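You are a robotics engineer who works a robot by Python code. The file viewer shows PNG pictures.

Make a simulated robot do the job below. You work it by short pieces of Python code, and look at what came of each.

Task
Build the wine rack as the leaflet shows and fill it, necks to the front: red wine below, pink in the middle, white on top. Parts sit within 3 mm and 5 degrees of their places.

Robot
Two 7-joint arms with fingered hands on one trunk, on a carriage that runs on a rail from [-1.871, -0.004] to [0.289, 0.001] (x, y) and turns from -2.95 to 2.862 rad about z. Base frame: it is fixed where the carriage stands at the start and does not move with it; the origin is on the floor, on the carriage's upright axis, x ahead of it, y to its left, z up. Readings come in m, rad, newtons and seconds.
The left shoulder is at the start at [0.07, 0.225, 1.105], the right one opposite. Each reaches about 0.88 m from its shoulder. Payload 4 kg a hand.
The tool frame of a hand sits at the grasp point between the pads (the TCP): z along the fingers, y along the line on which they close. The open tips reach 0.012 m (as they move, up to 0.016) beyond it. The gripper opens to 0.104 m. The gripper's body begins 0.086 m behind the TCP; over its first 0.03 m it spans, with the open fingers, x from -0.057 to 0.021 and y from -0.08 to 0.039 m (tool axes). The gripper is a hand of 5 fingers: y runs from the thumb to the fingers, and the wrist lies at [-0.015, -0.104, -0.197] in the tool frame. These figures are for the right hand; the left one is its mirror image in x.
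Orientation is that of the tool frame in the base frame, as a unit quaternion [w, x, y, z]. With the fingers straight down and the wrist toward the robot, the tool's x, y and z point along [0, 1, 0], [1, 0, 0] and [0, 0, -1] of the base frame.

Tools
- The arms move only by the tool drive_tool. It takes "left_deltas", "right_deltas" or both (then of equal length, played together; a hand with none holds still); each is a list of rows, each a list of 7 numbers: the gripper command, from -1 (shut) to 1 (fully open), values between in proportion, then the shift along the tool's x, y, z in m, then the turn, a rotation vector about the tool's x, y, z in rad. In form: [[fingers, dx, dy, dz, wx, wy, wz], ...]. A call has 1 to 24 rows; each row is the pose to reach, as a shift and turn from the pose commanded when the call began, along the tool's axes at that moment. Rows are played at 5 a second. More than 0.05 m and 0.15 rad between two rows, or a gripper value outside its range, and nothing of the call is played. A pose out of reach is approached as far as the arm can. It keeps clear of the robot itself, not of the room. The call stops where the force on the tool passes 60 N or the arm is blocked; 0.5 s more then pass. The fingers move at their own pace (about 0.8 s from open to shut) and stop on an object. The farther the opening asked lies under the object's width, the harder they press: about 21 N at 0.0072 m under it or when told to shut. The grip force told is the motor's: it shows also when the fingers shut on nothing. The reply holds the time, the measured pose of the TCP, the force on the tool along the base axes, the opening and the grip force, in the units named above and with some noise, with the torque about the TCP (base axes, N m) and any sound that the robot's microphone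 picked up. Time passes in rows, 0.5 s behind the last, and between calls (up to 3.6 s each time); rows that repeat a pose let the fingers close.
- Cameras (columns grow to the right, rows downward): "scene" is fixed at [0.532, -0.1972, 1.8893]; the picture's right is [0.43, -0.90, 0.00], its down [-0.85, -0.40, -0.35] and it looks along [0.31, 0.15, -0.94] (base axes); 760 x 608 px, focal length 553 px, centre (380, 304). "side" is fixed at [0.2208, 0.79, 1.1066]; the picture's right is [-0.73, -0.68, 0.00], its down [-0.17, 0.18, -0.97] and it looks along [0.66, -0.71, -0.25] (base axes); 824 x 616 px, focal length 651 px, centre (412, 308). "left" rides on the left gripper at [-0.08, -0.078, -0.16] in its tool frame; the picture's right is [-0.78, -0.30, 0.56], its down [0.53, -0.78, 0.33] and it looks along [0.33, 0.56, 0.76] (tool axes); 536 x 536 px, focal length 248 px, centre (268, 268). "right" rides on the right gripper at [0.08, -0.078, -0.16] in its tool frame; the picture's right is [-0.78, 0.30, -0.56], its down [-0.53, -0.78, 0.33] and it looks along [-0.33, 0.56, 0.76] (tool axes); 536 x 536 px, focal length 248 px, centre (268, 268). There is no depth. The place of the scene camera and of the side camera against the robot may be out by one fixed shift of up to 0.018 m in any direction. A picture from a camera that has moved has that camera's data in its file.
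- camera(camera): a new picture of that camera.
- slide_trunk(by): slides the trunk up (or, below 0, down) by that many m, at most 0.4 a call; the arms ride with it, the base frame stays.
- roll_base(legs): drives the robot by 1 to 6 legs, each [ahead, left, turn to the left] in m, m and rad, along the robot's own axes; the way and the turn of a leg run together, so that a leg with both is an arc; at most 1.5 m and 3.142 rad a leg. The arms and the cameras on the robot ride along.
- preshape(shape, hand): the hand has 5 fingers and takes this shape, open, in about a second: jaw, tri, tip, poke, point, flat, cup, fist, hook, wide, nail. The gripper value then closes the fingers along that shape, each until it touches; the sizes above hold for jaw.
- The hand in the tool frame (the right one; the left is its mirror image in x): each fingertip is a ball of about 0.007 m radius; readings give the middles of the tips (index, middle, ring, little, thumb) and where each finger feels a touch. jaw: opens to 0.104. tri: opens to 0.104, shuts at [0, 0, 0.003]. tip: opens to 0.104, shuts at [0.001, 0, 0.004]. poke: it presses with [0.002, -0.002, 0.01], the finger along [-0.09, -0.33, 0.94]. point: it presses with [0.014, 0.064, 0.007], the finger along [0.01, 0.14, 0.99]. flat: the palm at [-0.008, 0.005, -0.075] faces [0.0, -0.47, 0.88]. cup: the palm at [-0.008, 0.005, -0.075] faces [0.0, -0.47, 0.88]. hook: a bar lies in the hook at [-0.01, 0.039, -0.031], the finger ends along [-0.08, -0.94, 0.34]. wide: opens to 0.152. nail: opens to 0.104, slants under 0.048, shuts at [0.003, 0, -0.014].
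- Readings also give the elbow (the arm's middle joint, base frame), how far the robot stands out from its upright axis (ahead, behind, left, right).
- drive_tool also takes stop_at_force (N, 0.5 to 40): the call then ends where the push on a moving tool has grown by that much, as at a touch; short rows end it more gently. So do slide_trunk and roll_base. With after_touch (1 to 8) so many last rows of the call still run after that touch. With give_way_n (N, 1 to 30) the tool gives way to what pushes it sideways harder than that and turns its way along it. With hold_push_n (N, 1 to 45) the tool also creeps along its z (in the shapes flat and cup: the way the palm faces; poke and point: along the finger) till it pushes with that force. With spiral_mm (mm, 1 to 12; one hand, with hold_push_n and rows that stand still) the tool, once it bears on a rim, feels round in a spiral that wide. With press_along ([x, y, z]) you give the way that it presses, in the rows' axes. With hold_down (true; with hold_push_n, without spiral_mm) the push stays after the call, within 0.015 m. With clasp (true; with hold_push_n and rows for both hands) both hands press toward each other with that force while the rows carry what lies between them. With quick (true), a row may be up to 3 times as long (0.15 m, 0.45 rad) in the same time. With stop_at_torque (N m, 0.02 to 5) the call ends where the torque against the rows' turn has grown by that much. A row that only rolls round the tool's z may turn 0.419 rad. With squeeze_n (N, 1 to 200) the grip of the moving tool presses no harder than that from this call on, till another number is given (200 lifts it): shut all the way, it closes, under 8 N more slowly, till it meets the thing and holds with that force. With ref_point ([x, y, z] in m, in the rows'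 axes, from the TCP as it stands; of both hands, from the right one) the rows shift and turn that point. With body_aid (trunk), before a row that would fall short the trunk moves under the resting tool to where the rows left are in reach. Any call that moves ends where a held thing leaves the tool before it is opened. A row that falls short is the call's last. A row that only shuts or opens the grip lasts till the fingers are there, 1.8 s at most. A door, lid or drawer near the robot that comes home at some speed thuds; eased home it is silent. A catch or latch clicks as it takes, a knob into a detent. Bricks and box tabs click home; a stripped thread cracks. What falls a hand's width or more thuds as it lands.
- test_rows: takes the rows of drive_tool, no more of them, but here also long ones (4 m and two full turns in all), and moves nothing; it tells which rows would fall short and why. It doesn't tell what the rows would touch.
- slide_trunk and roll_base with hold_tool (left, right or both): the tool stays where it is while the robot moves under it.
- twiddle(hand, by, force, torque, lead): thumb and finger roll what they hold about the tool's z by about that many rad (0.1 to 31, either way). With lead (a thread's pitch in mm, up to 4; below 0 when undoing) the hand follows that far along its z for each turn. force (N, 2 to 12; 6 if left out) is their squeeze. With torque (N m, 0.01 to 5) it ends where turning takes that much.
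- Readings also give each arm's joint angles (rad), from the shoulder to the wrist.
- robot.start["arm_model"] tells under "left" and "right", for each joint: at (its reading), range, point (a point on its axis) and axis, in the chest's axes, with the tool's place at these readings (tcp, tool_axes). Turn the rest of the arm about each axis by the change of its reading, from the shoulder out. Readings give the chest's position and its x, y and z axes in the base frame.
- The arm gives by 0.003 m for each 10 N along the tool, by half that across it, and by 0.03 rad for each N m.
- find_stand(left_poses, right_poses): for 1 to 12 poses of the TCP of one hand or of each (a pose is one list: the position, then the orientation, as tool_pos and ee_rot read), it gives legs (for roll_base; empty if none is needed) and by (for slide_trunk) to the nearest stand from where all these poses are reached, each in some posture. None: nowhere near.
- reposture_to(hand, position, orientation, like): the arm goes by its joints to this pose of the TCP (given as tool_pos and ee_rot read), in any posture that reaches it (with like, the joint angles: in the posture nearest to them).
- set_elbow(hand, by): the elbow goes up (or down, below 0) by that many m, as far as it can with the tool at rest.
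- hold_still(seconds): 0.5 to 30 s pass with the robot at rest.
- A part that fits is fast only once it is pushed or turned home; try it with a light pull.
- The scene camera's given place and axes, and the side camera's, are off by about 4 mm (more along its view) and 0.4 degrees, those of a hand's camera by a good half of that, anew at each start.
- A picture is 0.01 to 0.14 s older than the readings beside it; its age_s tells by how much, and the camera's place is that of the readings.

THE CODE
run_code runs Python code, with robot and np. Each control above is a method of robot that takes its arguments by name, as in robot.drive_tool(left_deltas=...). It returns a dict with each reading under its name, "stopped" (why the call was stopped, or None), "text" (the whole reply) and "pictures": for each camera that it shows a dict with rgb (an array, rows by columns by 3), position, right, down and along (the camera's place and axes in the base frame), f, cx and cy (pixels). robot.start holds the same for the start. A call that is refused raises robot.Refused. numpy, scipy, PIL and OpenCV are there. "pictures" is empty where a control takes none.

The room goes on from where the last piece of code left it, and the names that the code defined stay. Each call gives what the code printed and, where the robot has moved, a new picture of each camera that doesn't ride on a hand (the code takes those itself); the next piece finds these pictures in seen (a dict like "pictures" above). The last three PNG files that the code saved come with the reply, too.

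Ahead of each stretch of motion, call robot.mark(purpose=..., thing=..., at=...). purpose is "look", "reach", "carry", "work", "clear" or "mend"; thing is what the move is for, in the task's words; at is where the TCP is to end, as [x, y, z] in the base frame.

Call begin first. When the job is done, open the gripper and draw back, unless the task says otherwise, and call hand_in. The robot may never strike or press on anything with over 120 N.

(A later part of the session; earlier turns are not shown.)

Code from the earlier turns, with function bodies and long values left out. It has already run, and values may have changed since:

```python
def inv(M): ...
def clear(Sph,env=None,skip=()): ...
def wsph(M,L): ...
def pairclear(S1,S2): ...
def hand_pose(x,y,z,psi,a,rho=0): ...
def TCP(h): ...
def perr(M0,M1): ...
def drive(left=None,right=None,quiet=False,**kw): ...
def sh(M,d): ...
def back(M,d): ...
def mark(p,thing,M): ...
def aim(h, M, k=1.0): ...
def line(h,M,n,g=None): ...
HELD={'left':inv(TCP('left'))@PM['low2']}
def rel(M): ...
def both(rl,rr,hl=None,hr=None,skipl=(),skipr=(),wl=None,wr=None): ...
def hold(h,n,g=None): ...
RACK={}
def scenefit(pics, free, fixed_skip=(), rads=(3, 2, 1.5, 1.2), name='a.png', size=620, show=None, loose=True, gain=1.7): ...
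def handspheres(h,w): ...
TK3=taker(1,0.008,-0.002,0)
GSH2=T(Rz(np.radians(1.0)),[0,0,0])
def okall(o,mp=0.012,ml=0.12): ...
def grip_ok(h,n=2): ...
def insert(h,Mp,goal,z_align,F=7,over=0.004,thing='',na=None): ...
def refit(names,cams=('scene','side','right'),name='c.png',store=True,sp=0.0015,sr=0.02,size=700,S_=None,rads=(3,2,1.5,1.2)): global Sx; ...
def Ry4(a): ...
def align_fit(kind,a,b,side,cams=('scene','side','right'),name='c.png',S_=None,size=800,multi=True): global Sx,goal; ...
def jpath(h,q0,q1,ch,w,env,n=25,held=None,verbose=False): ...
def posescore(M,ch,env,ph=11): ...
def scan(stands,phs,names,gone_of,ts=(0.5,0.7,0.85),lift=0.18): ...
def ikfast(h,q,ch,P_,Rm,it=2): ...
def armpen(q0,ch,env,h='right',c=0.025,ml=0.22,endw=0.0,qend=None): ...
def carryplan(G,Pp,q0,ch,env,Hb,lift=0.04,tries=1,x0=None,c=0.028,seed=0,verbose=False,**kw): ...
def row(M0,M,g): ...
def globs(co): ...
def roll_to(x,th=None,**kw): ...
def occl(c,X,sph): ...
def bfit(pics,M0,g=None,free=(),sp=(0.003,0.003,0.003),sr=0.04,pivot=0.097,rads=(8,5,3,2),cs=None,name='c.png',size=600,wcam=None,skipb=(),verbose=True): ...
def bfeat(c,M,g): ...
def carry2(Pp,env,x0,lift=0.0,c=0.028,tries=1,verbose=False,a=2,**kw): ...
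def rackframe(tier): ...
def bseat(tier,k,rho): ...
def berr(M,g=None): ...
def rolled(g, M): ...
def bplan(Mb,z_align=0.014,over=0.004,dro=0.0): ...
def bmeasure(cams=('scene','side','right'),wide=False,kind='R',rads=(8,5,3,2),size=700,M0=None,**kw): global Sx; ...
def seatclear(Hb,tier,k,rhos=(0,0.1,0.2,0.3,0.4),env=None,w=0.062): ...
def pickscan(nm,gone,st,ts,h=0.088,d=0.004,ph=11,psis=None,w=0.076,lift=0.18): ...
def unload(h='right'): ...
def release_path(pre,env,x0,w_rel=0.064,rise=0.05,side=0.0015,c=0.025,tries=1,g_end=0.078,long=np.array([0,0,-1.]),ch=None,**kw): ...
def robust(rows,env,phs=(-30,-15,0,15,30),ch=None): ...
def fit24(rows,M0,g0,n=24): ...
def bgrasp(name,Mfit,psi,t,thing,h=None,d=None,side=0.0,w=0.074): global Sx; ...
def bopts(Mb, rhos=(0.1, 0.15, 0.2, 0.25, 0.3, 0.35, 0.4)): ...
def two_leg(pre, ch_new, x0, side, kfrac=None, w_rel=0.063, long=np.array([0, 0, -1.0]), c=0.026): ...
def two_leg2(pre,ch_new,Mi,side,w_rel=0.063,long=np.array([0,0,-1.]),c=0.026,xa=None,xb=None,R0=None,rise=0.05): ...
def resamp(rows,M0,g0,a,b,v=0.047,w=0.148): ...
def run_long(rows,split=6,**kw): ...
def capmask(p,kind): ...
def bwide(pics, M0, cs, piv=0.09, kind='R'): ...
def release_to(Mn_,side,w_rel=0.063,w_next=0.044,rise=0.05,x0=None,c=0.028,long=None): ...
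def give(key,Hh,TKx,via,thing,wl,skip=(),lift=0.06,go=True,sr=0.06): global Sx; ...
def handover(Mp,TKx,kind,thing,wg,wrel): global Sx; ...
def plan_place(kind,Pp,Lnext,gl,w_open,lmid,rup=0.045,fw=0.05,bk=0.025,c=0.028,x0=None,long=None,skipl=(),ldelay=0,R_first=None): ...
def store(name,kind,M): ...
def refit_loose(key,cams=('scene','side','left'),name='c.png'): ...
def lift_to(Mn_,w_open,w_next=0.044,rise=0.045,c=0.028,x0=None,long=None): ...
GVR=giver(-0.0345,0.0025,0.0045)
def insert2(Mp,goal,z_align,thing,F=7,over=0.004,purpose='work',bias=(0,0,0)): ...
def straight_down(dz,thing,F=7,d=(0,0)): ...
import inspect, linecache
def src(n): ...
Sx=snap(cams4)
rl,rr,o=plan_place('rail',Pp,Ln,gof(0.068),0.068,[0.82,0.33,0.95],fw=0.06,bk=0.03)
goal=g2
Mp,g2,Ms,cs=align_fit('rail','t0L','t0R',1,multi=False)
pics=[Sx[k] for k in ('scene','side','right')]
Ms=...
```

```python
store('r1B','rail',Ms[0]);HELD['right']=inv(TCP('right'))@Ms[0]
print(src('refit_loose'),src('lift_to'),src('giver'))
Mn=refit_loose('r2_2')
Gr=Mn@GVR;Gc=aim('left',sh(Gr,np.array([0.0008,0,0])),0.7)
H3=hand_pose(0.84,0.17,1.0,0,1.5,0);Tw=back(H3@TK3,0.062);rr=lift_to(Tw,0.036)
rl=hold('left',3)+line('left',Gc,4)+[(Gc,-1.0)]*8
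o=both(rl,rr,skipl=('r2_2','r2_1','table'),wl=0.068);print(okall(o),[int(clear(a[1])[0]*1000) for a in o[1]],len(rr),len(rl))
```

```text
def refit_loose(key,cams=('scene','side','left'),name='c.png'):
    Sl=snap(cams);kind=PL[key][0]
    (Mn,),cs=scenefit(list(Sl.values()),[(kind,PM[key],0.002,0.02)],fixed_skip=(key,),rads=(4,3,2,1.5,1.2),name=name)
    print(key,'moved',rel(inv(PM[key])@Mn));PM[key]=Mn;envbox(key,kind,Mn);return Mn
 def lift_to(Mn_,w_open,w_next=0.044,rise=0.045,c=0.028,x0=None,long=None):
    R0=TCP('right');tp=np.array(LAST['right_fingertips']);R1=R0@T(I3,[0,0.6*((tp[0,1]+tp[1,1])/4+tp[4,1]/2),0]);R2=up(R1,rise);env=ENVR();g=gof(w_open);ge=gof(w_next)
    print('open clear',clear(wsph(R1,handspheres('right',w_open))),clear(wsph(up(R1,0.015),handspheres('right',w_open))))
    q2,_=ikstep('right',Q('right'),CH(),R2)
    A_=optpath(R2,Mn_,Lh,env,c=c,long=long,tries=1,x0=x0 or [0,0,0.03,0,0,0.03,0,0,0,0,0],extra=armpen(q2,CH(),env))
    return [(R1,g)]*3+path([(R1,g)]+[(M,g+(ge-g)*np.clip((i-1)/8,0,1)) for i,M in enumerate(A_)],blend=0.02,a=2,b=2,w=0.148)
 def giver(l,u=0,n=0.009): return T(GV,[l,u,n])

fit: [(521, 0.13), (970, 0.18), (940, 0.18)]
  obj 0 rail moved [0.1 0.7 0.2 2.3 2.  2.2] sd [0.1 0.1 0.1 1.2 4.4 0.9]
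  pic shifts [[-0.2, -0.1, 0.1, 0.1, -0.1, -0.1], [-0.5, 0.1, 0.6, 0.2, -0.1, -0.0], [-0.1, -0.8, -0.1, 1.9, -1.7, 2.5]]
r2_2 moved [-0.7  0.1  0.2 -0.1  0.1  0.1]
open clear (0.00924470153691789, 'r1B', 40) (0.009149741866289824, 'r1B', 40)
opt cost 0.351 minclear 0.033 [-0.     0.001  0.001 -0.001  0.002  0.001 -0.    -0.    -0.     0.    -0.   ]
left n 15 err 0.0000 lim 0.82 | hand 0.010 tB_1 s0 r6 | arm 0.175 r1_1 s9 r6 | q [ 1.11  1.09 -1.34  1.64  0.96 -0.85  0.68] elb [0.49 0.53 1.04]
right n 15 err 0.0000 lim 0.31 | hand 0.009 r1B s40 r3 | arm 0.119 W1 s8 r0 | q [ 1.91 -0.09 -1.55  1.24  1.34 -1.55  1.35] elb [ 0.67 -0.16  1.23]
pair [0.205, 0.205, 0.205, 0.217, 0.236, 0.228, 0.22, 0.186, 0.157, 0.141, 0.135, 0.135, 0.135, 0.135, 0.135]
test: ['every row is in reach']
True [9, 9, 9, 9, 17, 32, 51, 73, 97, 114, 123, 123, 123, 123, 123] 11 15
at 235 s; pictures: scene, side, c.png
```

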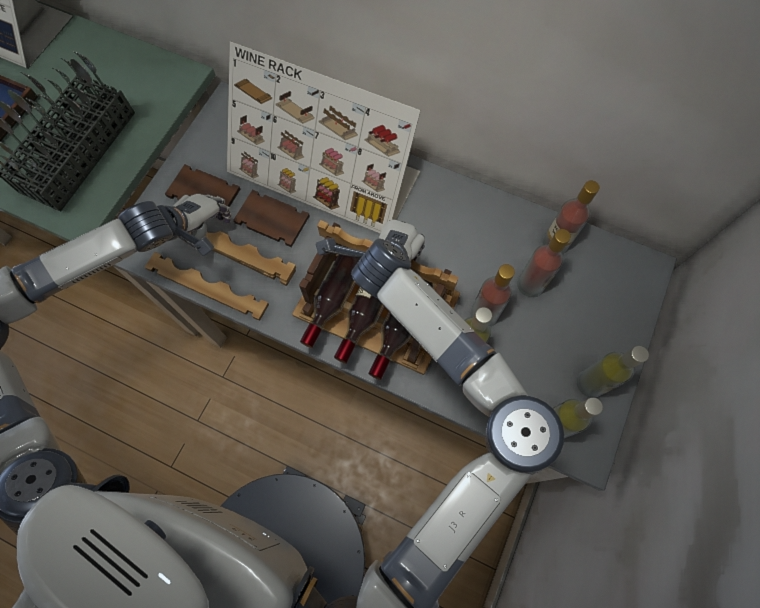

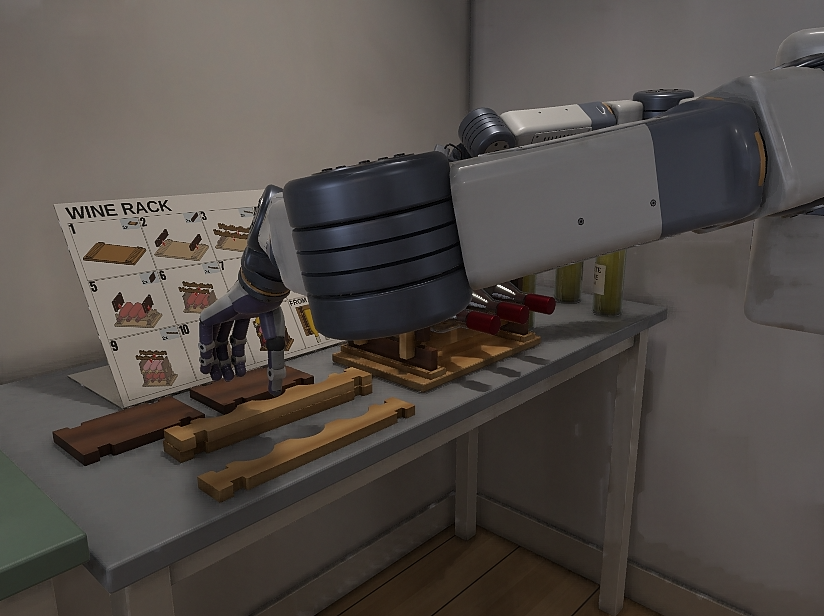

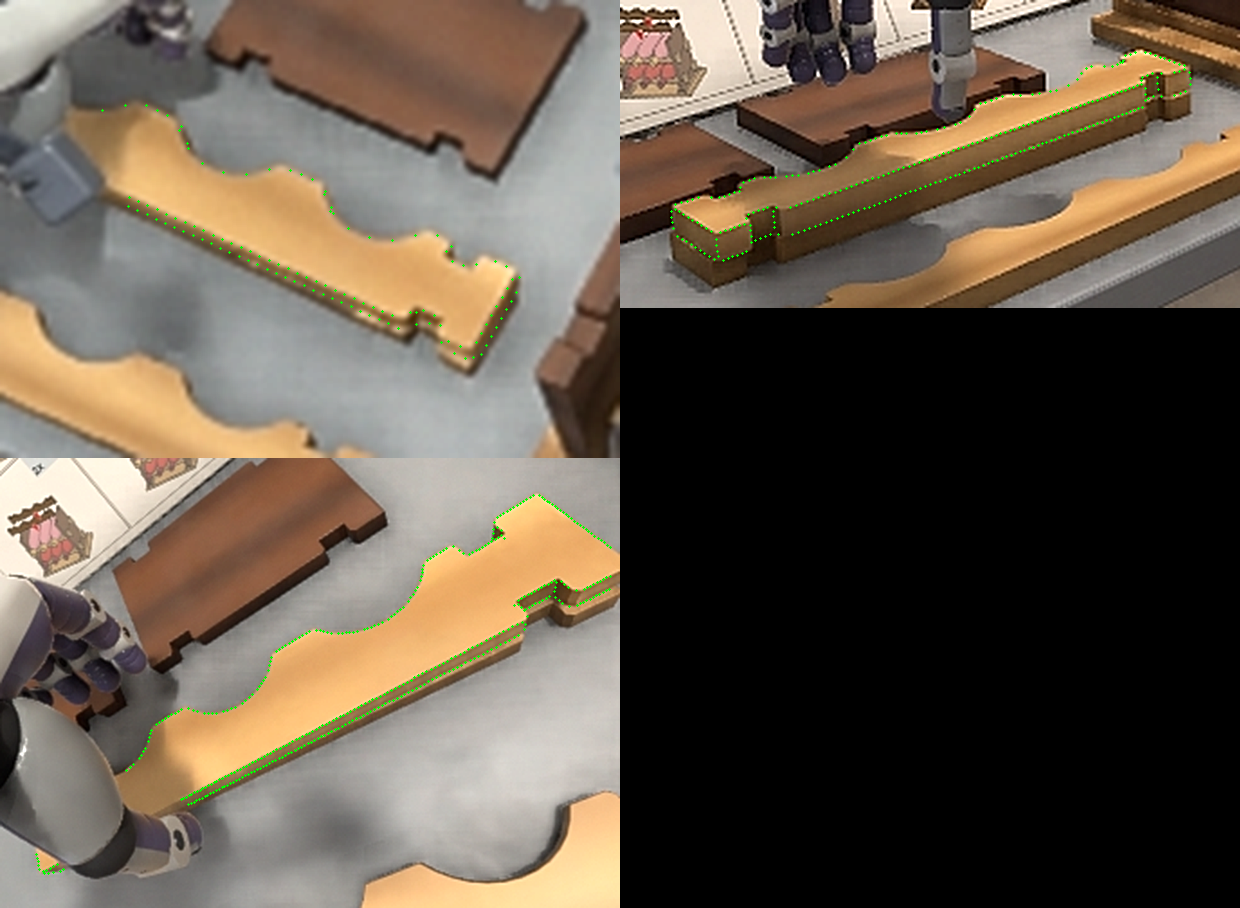

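```python
mark('reach','front rail of the middle tier',Gr)
r=drive(left=rl,right=rr);HELD.pop('right',None);print(grip_ok('left'),np.round(perr(Gr,TCP('left')),1))
Ms,cs=refit(('r1B','t0R','t0L'),name='d.png',size=600)
Mn=refit_loose('r2_2')
```

```text
t 238.5 stopped: None | base [0.2826, 0.0009, 0.038] z 1.1115
  * left_mean force : [-0.24, 0.08, 0.11]
  * left_touch : [[-0.0058, 0.021, 0.0042], [0.0097, 0.0204, 0.0038], None, None, [0.0003, -0.0209, 0.0035]]
  * right_mean force : [-0.03, -0.18, -0.14]
  * left joints allow a turn about the tool's z of : [2.269, -3.142]
  * right joints allow a turn about the tool's z of : [0.524, -2.094]
  left [0.8767, 0.3735, 0.784] err [-3.2 -0.2  2.6 12.1 -2.   2.8] F [-0.5, -0.1, 0.2] Tq [0.02, 0.02, 0.04] open 0.0358 grip 20.0 
     q [ 1.1   1.1  -1.34  1.66  0.94 -0.87  0.7 ] elb [0.4909, 0.5278, 1.0392] sw -1
  right [0.8435, 0.1629, 1.0593] err [-0.7  0.9 -0.5 -8.5 -2.9 -1.1] F [0.0, 0.2, 0.3] Tq [0.02, 0.0, 0.01] open 0.043 grip 0.2 
     q [ 1.92 -0.09 -1.56  1.24  1.34 -1.55  1.36] elb [0.6758, -0.1603, 1.2273] sw 13
True [-0.8 -0.7  0.5  6.2 -2.   0.8]
fit: [(337, 0.13), (732, 0.26), (725, 0.19)]
  obj 0 rail moved [-0.3 -0.7 -0.1  2.9  3.  -0.6] sd [ 0.6  0.4  1.1 10.6  9.1  5. ]
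  obj 1 tall moved [-0.2 -0.1  0.1 -6.5 -0.9  1.1] sd [ 0.5  0.5  0.8  9.5 10.4  8.9]
  obj 2 tall moved [-0.2 -0.   0.2 -1.   1.4 -0.1] sd [0.4 0.3 0.7 4.4 8.4 5.3]
  pic shifts [[-0.2, -0.1, 0.2, 0.0, -0.0, -0.0], [-0.2, -0.1, 0.3, 0.2, -0.1, -0.1], [0.3, -0.0, 0.4, -0.1, -2.1, 1.5]]
r1B vs stored [ 0.7 -0.1  0.3 -0.2 -0.  -0.2] vs nominal [ 0.4  0.9  0.7  0.2  0.2 -0.1]
t0R vs stored [-0.2  0.1  0.1 -0.4  0.1  0.1] vs nominal [-0.2  1.4 -0.3 -0.2 -0.1  0.5]
t0L vs stored [-0.2  0.2  0.  -0.1 -0.  -0.1] vs nominal [-1.1  1.5 -0.3  0.2  0.1  0. ]
fit: [(344, 0.13), (783, 0.19), (876, 0.22)]
  obj 0 rail moved [ 1.2 -0.3  0.1 -1.1  3.1 -9.9] sd [0.1 0.1 0.1 1.1 3.9 1. ]
  pic shifts [[-0.2, -0.1, 0.2, 0.0, -0.0, -0.0], [-0.4, 0.1, 0.5, 0.2, -0.1, 0.0], [-0.7, -0.9, 0.8, 1.7, -2.9, 3.6]]
r2_2 moved [ 0.3  1.2  0.1 -0.2 -0.1 -0.6]
at 239 s; pictures: scene, side, d.png, c.png
```

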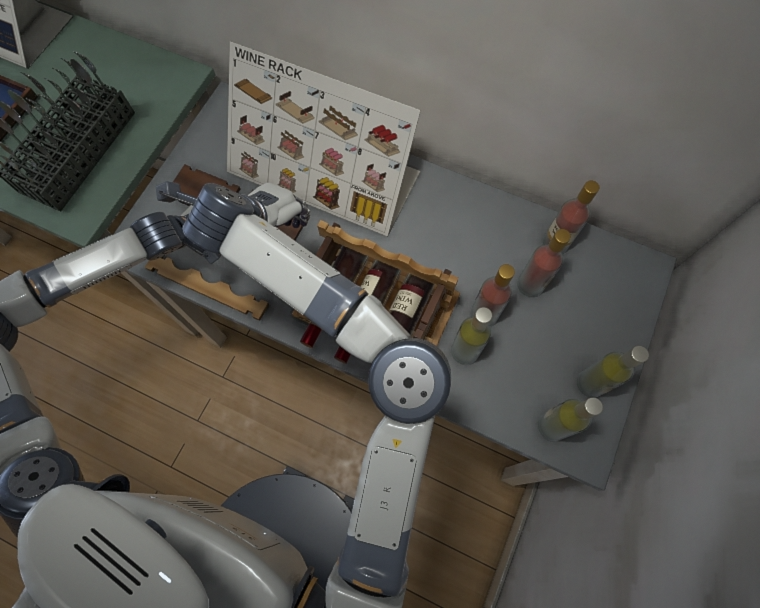

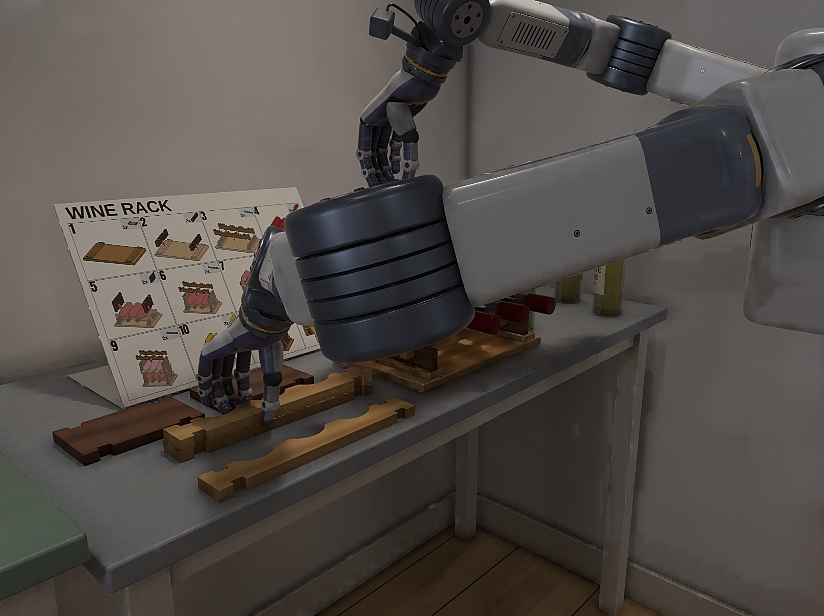

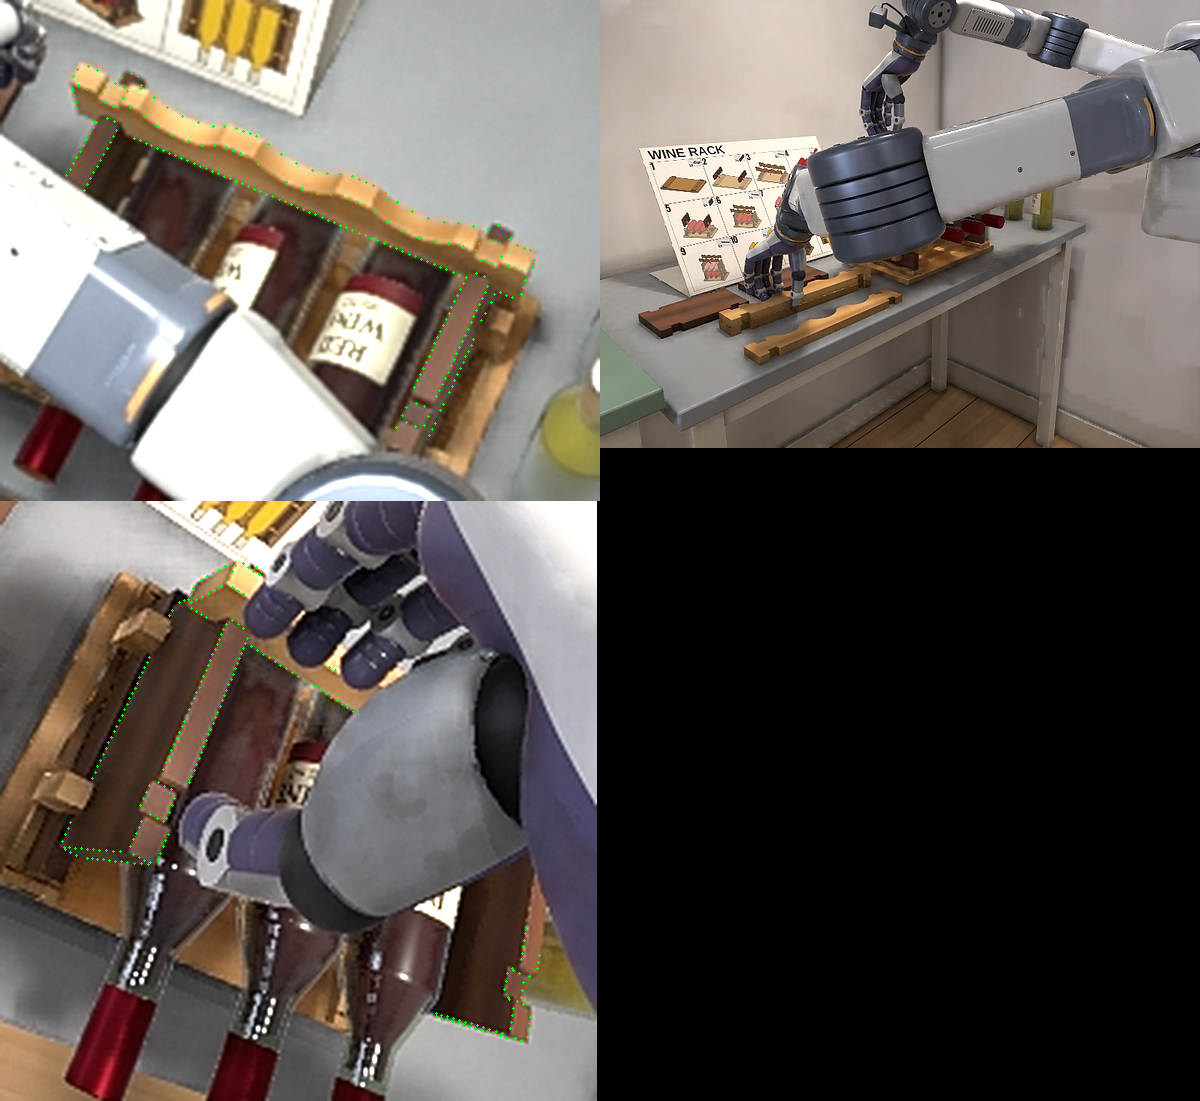

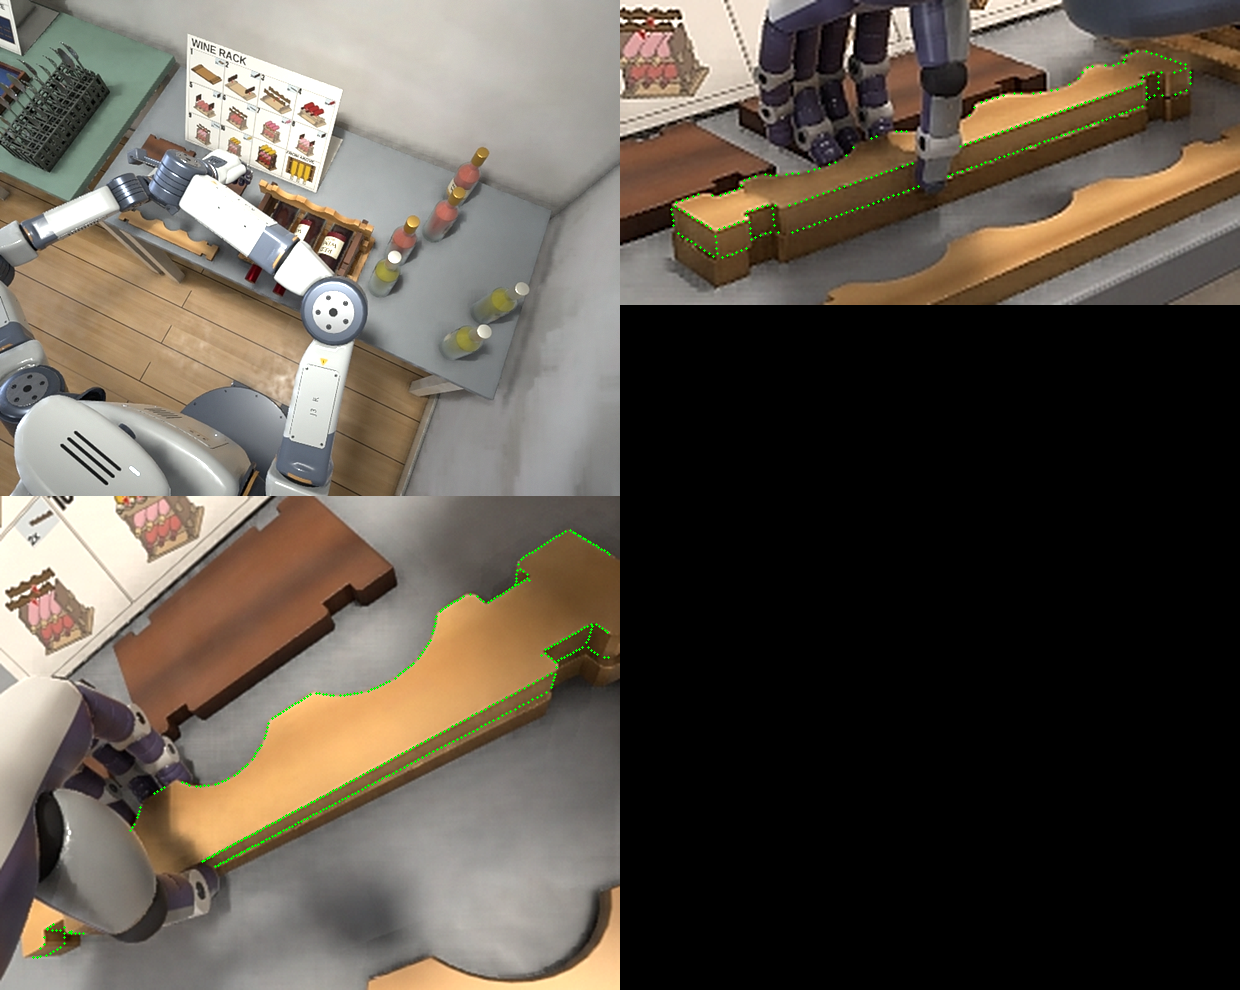

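```python
print(rel(GSH2))
Mp=give('r2_2',H3,TK3,[0.86,0.34,0.95,0.45],'front rail of the middle tier',0.036,skip=('r2_1',),sr=0.05)
print(rel(inv(H3)@Mp))
```

```text
[0. 0. 0. 0. 0. 1.]
left n 15 err 0.0000 lim 0.24 | hand 0.028 tB_1 s11 r0 | arm 0.162 table s9 r14 | q [ 0.66  0.94 -1.23  2.15 -1.3  -1.23  1.89] elb [0.48 0.5  0.95]
right n 15 err 0.0000 lim 0.32 | hand 0.123 r1B s10 r0 | arm 0.227 W1 s4 r0 | q [ 1.92 -0.08 -1.56  1.25  1.35 -1.55  1.36] elb [ 0.68 -0.16  1.23]
pair [0.129, 0.117, 0.105, 0.104, 0.108, 0.115, 0.1, 0.082, 0.071, 0.062, 0.053, 0.046, 0.04, 0.028, 0.022]
test: ['every row is in reach']
[0.251 0.23  0.199 0.17  0.146 0.123 0.099 0.081 0.07  0.061 0.052 0.045 0.039 0.036 0.035]
env [0.028 0.042 0.05  0.049 0.053 0.047 0.041 0.035 0.029 0.032 0.04  0.047 0.055 0.061 0.064]
t 242.1 stopped: None | base [0.2825, 0.0009, 0.038] z 1.1114
  * left_touch : [[-0.0053, 0.0216, 0.0049], [0.0094, 0.0219, 0.0045], None, None, [0.0018, -0.0202, 0.0035]]
  * left joints allow a turn about the tool's z of : [4.712, -2.967]
  left [0.833, 0.2015, 1.0023] err [-2.1 -2.6  1.2  5.2 -1.7  6.9] F [-0.8, -0.1, -1.4] Tq [0.02, 0.02, 0.01] open 0.0331 grip 21.2 
     q [ 0.69  0.94 -1.26  2.16 -1.3  -1.26  1.88] elb [0.478, 0.4981, 0.9497] sw -13
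multi [-2.2  1.  -1.  50.  -0.5 40.3] [0.79 0.78 0.67 0.57 0.51 0.43 0.37 0.33 0.28]
fit: [(10, 0.12), (68, 0.19), (278, 0.35), (138, 0.18)]
  moved [  0.6  -0.4  -0.3   4.3   6.3 -11.8] sd [0.6 0.6 0.6 2.1 4.4 1.9]
  change in part frame [-1.  -3.  -0.  -0.3  1.8 -3. ]
[ 1.6 -2.1  2.  -0.2  2.3 -3.3]
at 242 s; pictures: scene, side, c.png
```

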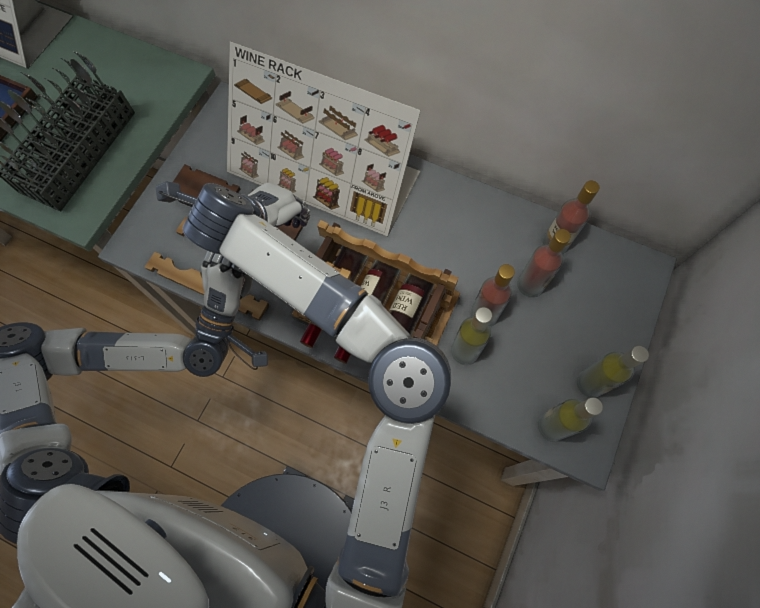

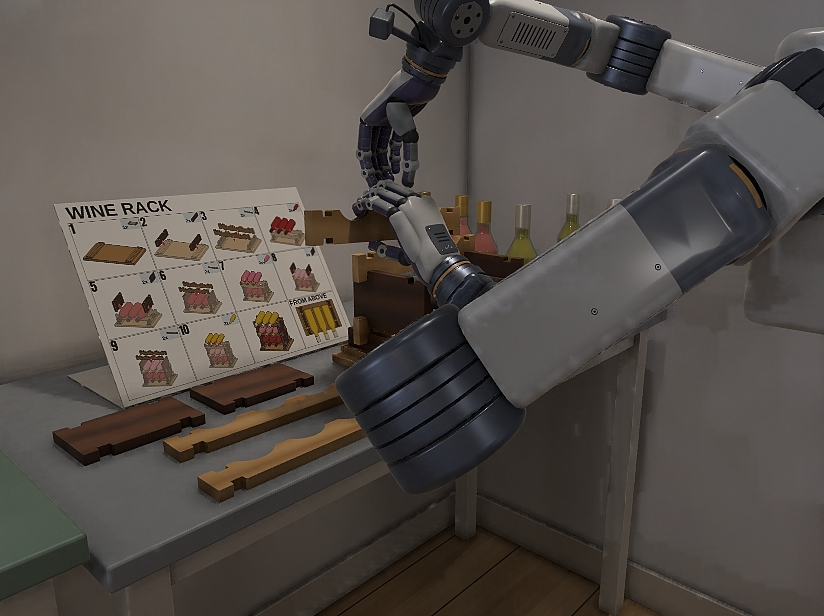

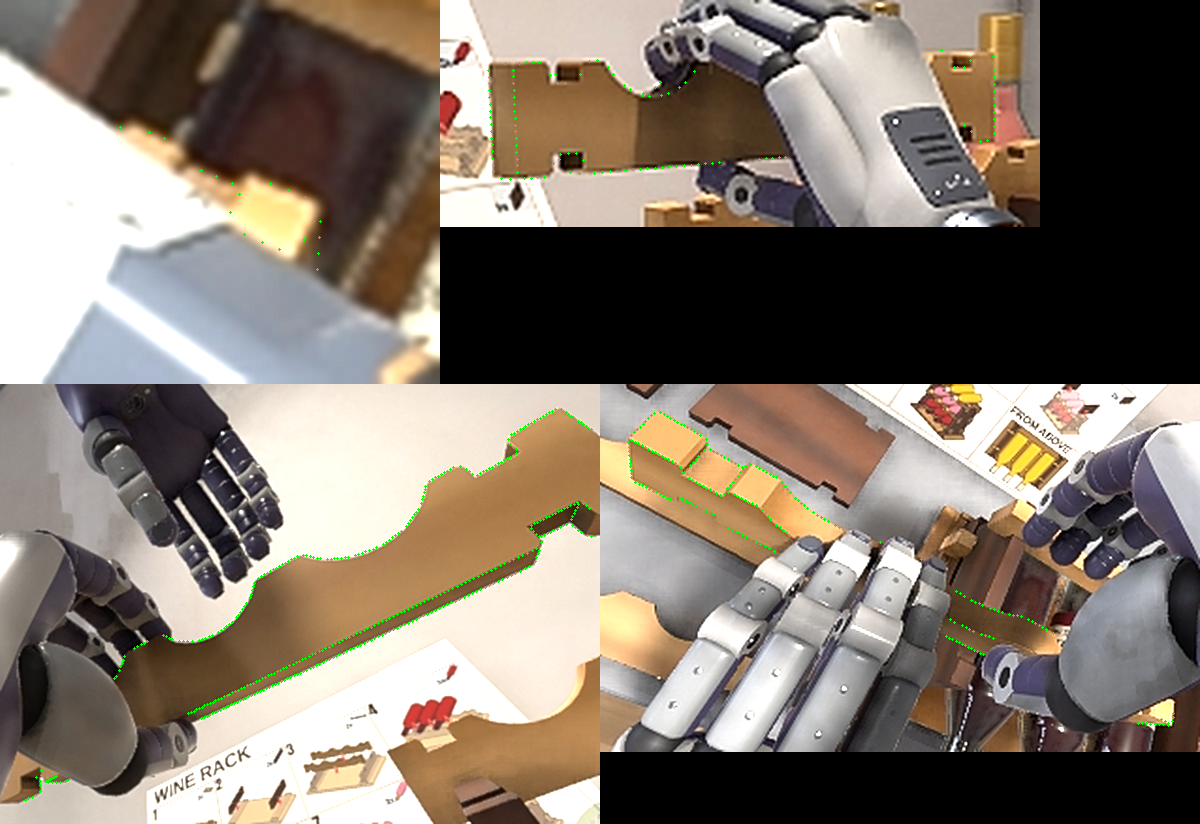

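```python
Tm=Mp@TK3
g_=[pairclear(wsph(Tm,handspheres('right',0.012)),wsph(TCP('left'),handspheres('left',w))) for w in (0.034,0.05,0.068)]
print(g_)
assert min(g_)>0.004
Mp=handover(Mp,TK3,'rail','front rail of the middle tier',0.034,0.068)
```

```text
[np.float64(0.013047156003219667), np.float64(0.01239979932725468), np.float64(0.011860018463390508)]
hand gap 0.013 corr [  1.8   5.3  13.8 -68.1  -6.7 -33.6]
t 245.4 stopped: None | base [0.2825, 0.0009, 0.038] z 1.111
  * left_mean force : [-0.46, 0.89, -1.51]
  * left_touch : [[-0.0056, 0.0208, 0.0044], [0.0096, 0.0207, 0.0038], None, None, [-0.0002, -0.0213, 0.0033]]
  * right_mean force : [0.52, -0.79, 0.75]
  * right_touch : [[0.007, 0.0054, 0.0048], [-0.0096, 0.0023, 0.0025], [-0.0269, 0.0014, 0.001], [-0.0422, -0.0013, -0.0124], [0.0012, -0.01, 0.0032]]
  * right joints allow a turn about the tool's z of : [0.873, -2.269]
  right [0.8362, 0.1612, 0.9948] err [-2.3  1.4 -1.3 -7.6 -0.1  6.5] F [0.5, -1.6, 0.9] Tq [0.03, 0.0, 0.07] open 0.0039 grip 20.4 
     q [ 1.82 -0.02 -1.61  1.4   1.27 -1.43  1.46] elb [0.6897, -0.1854, 1.1937] sw 11
  left 0.0329 21.0 [0.5, 1.1, -1.8]
released: left 0.0662 right 0.0037 21.1 [[0.0084, 0.0054, 0.0046], [-0.0096, 0.0033, 0.0039], [-0.0277, 0.0006, -0.0002], [-0.0412, -0.0005, -0.0127], [0.0007, -0.0103, 0.0034]]
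multi [ -4.3   0.3   1.  -52.   13.4 -11.8] [0.83 0.71 0.6  0.54 0.48 0.42 0.38 0.33 0.27]
fit: [(17, 0.21), (102, 0.19), (306, 0.3), (153, 0.18)]
  moved [ 0.9  0.1 -0.1  2.9 -9.6 -1.6] sd [0.6 0.6 0.6 1.7 4.  1.8]
  change in part frame [-0.2  0.3  3.3  0.  -1.   2.8]
in hand [ 0.6  1.6  1.6  0.4  2.2 -7.6]
at 247 s; pictures: scene, side, c.png
```

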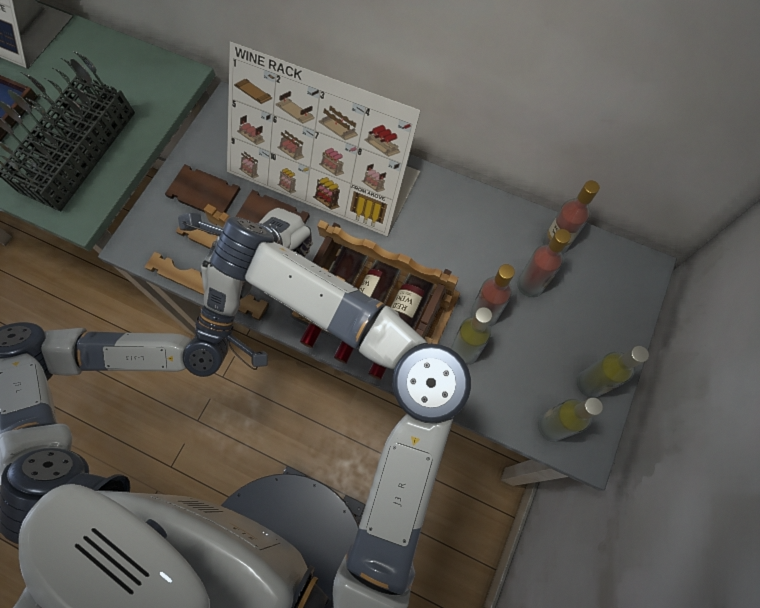

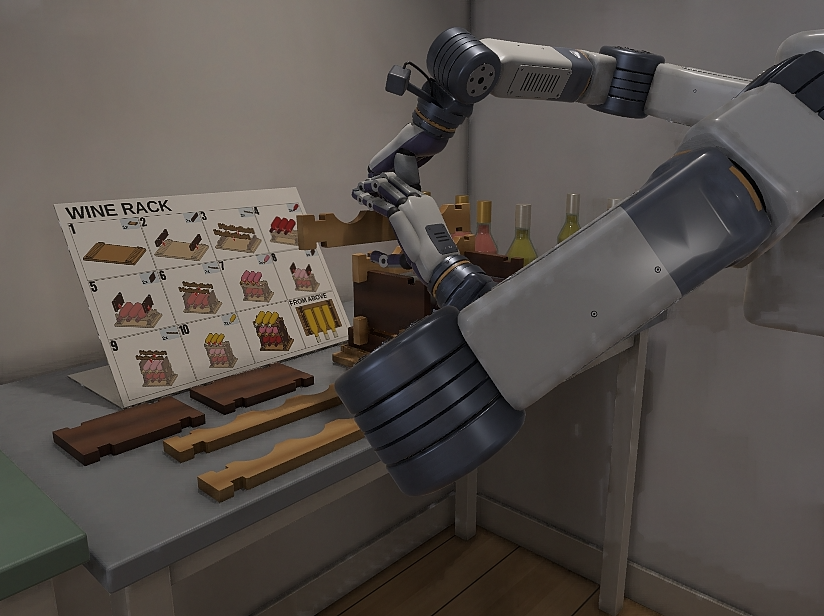

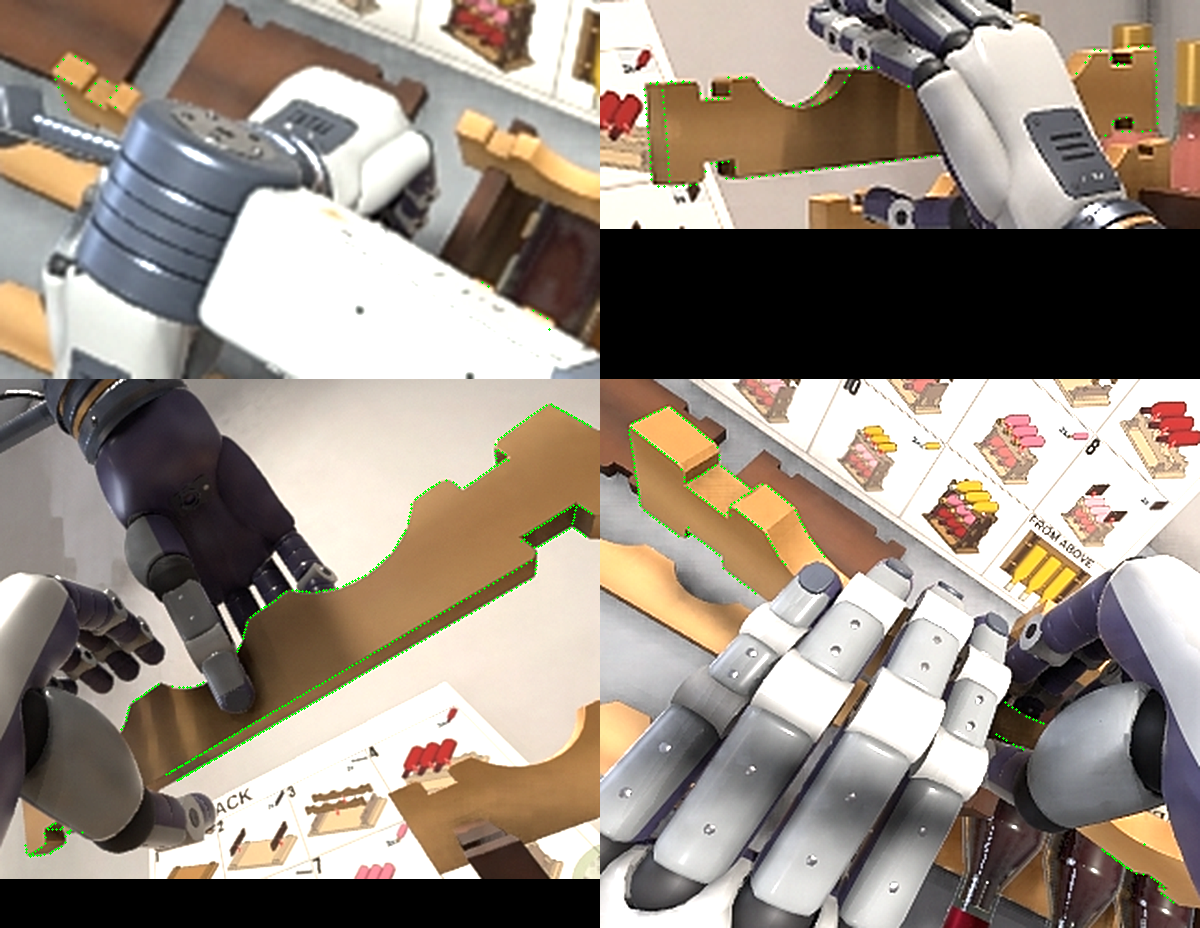

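```python
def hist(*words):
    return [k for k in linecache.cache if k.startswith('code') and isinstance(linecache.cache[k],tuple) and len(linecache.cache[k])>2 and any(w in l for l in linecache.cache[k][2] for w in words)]
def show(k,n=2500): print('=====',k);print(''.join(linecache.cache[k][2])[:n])
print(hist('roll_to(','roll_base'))
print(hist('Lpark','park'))
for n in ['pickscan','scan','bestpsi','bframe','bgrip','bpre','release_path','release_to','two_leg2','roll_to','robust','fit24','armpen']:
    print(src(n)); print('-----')
```

```text
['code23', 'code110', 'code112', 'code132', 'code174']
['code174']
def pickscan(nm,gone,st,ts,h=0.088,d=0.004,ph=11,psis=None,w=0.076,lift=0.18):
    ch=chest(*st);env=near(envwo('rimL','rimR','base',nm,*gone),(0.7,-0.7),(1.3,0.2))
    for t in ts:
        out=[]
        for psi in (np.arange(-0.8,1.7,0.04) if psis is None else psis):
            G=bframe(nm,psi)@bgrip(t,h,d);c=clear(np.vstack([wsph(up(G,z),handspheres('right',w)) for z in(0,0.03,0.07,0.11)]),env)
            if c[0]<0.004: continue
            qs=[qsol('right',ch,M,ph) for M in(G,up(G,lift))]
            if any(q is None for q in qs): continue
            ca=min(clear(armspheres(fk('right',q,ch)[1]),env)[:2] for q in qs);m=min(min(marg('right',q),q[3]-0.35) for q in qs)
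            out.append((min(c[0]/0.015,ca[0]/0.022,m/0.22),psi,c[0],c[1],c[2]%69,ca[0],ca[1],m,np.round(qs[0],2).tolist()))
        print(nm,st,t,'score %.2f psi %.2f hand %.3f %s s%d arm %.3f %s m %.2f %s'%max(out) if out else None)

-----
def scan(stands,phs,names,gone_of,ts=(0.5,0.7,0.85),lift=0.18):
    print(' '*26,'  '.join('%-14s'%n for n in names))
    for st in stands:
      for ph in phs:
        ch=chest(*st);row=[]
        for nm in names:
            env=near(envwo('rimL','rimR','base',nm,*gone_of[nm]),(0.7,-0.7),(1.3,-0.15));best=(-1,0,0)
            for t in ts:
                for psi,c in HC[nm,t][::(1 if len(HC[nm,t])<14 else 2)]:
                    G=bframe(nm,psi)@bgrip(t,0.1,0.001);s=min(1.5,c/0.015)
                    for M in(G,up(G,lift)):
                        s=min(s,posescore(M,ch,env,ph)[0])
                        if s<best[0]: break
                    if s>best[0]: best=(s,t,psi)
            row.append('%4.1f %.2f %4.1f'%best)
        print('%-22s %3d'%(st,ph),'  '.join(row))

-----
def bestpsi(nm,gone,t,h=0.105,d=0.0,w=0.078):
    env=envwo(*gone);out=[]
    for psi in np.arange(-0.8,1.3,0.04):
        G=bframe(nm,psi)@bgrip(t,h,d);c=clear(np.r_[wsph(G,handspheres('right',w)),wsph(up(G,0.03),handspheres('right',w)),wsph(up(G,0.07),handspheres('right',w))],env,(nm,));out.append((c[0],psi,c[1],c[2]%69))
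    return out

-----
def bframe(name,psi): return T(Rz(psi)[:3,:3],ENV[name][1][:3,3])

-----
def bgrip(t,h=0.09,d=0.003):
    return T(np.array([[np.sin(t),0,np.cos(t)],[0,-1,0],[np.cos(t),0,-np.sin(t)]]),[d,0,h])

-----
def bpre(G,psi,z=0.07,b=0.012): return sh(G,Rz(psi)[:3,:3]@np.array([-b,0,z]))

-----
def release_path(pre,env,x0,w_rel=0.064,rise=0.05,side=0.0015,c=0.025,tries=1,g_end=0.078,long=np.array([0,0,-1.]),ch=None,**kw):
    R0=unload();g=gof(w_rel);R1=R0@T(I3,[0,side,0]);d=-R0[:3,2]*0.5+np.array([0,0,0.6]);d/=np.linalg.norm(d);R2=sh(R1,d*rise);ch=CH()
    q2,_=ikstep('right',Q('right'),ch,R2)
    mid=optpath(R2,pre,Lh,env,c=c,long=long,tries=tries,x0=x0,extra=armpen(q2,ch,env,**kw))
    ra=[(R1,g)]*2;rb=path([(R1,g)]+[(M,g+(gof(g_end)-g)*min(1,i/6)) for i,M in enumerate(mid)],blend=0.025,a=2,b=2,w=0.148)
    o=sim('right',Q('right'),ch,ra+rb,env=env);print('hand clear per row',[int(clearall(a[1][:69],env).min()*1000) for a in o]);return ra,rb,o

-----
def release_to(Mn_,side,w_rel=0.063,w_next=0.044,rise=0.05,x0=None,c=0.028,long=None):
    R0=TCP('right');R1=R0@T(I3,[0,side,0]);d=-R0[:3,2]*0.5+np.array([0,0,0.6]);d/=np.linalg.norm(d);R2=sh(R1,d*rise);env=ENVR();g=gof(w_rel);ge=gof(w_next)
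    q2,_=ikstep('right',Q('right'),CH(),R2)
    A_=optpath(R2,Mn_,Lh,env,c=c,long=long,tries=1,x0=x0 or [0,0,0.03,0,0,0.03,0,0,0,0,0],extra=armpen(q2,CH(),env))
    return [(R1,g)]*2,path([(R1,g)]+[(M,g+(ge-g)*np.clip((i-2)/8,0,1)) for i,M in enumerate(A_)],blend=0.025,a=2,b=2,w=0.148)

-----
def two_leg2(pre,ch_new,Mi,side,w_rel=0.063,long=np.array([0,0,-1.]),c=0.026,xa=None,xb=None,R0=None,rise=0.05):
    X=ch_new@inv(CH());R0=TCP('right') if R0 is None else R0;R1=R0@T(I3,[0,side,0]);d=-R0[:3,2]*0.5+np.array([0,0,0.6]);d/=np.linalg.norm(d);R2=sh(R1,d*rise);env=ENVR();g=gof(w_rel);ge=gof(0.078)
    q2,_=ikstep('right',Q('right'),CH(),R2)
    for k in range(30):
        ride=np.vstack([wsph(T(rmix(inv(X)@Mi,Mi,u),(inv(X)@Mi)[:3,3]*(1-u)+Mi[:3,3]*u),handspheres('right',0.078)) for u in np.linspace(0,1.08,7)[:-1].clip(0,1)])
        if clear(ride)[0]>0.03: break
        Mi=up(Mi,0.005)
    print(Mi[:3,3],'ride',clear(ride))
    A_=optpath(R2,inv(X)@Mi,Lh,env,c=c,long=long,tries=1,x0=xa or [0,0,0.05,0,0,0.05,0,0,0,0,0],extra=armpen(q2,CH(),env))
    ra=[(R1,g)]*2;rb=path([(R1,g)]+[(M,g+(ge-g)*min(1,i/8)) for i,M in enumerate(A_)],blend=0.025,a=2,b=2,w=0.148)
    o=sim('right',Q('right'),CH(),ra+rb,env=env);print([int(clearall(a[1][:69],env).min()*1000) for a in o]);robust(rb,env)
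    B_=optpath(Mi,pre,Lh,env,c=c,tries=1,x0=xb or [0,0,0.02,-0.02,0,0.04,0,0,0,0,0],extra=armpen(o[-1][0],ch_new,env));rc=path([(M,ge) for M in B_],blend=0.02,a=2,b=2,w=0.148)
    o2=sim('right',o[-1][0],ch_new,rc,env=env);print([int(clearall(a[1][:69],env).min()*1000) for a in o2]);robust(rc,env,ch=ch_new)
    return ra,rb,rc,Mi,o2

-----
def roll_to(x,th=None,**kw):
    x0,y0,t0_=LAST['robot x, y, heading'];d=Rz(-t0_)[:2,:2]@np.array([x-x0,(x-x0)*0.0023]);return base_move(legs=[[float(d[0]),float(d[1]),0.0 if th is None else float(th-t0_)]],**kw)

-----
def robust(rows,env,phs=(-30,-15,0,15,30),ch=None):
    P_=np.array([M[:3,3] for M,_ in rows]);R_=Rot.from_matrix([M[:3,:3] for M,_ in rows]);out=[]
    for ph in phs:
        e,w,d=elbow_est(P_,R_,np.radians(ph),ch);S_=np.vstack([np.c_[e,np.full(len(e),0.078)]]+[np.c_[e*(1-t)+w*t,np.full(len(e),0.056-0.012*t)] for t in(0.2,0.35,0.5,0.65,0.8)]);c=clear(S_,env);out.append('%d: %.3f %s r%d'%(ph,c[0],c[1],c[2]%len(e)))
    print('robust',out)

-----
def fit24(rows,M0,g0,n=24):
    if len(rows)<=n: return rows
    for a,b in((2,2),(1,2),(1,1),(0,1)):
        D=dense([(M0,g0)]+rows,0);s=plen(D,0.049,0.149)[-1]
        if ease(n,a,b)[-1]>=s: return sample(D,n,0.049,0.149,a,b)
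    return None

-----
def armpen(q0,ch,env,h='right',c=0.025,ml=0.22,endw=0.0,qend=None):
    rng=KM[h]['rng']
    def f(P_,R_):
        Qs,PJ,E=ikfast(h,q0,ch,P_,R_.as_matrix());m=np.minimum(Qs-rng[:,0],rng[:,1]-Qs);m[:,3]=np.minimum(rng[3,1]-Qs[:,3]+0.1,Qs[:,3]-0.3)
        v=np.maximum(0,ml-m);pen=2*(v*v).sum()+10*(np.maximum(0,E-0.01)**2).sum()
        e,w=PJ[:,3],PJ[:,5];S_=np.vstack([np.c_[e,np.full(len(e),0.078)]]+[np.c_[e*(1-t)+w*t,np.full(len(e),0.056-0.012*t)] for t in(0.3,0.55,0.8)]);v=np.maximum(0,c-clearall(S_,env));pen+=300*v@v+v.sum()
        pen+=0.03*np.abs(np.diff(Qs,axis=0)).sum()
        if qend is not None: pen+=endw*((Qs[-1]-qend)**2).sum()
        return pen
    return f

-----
at 247 s; pictures: none, as the robot has not moved
```

```python
ks=[k for k in hist('bgrasp(','bplan(','two_leg2(','release_path(','carry2(','roll_to(') if int(k[4:])<170]
print(ks)
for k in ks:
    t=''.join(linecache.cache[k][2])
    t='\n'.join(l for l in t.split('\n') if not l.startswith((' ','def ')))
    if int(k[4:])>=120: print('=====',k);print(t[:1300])
```

```text
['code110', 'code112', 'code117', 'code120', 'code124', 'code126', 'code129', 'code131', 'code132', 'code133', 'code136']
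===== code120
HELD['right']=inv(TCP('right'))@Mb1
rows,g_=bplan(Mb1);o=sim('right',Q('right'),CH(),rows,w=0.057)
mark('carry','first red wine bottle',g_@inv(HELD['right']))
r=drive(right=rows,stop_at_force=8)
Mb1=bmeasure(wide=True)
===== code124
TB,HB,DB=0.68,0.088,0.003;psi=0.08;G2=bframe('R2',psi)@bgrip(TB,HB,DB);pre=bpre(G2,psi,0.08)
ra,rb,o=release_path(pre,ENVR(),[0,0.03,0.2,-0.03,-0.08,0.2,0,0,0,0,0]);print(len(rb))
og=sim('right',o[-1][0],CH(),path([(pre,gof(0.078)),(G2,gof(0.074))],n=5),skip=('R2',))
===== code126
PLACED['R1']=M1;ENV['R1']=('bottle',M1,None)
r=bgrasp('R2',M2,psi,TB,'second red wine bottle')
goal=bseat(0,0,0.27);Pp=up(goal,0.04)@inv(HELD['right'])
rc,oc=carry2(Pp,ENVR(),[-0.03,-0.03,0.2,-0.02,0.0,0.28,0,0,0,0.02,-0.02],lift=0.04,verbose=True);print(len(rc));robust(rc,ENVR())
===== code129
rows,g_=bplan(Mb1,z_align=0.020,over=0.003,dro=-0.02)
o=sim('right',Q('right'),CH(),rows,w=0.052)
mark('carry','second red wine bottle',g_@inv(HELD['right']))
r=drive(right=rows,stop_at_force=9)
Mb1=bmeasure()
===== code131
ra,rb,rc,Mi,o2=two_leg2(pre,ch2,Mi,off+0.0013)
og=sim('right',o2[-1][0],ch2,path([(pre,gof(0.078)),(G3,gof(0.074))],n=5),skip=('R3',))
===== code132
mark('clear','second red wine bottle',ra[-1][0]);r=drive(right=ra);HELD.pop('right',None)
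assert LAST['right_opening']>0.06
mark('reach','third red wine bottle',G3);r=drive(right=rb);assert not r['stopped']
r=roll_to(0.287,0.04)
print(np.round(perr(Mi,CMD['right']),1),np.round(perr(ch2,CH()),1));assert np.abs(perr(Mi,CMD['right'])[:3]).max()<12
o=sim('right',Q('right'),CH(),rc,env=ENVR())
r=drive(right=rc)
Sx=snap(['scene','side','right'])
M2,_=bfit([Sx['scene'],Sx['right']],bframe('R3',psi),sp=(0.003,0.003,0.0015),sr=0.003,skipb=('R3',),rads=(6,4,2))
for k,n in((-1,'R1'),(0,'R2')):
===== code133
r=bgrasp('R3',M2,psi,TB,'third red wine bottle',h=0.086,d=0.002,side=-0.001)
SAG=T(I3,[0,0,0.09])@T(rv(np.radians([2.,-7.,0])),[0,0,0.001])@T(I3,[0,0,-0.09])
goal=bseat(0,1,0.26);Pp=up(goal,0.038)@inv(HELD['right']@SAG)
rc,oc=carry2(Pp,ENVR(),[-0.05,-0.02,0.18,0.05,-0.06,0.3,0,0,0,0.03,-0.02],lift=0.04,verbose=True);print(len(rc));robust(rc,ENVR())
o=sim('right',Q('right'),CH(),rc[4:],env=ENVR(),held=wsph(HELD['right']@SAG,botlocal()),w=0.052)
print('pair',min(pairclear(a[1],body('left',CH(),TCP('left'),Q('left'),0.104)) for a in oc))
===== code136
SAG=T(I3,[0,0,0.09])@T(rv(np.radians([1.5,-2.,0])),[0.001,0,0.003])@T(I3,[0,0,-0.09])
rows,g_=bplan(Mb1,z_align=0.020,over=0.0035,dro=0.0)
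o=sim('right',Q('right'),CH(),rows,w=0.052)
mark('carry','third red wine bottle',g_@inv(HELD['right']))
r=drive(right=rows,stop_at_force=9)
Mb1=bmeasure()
at 247 s; pictures: none, as the robot has not moved
```

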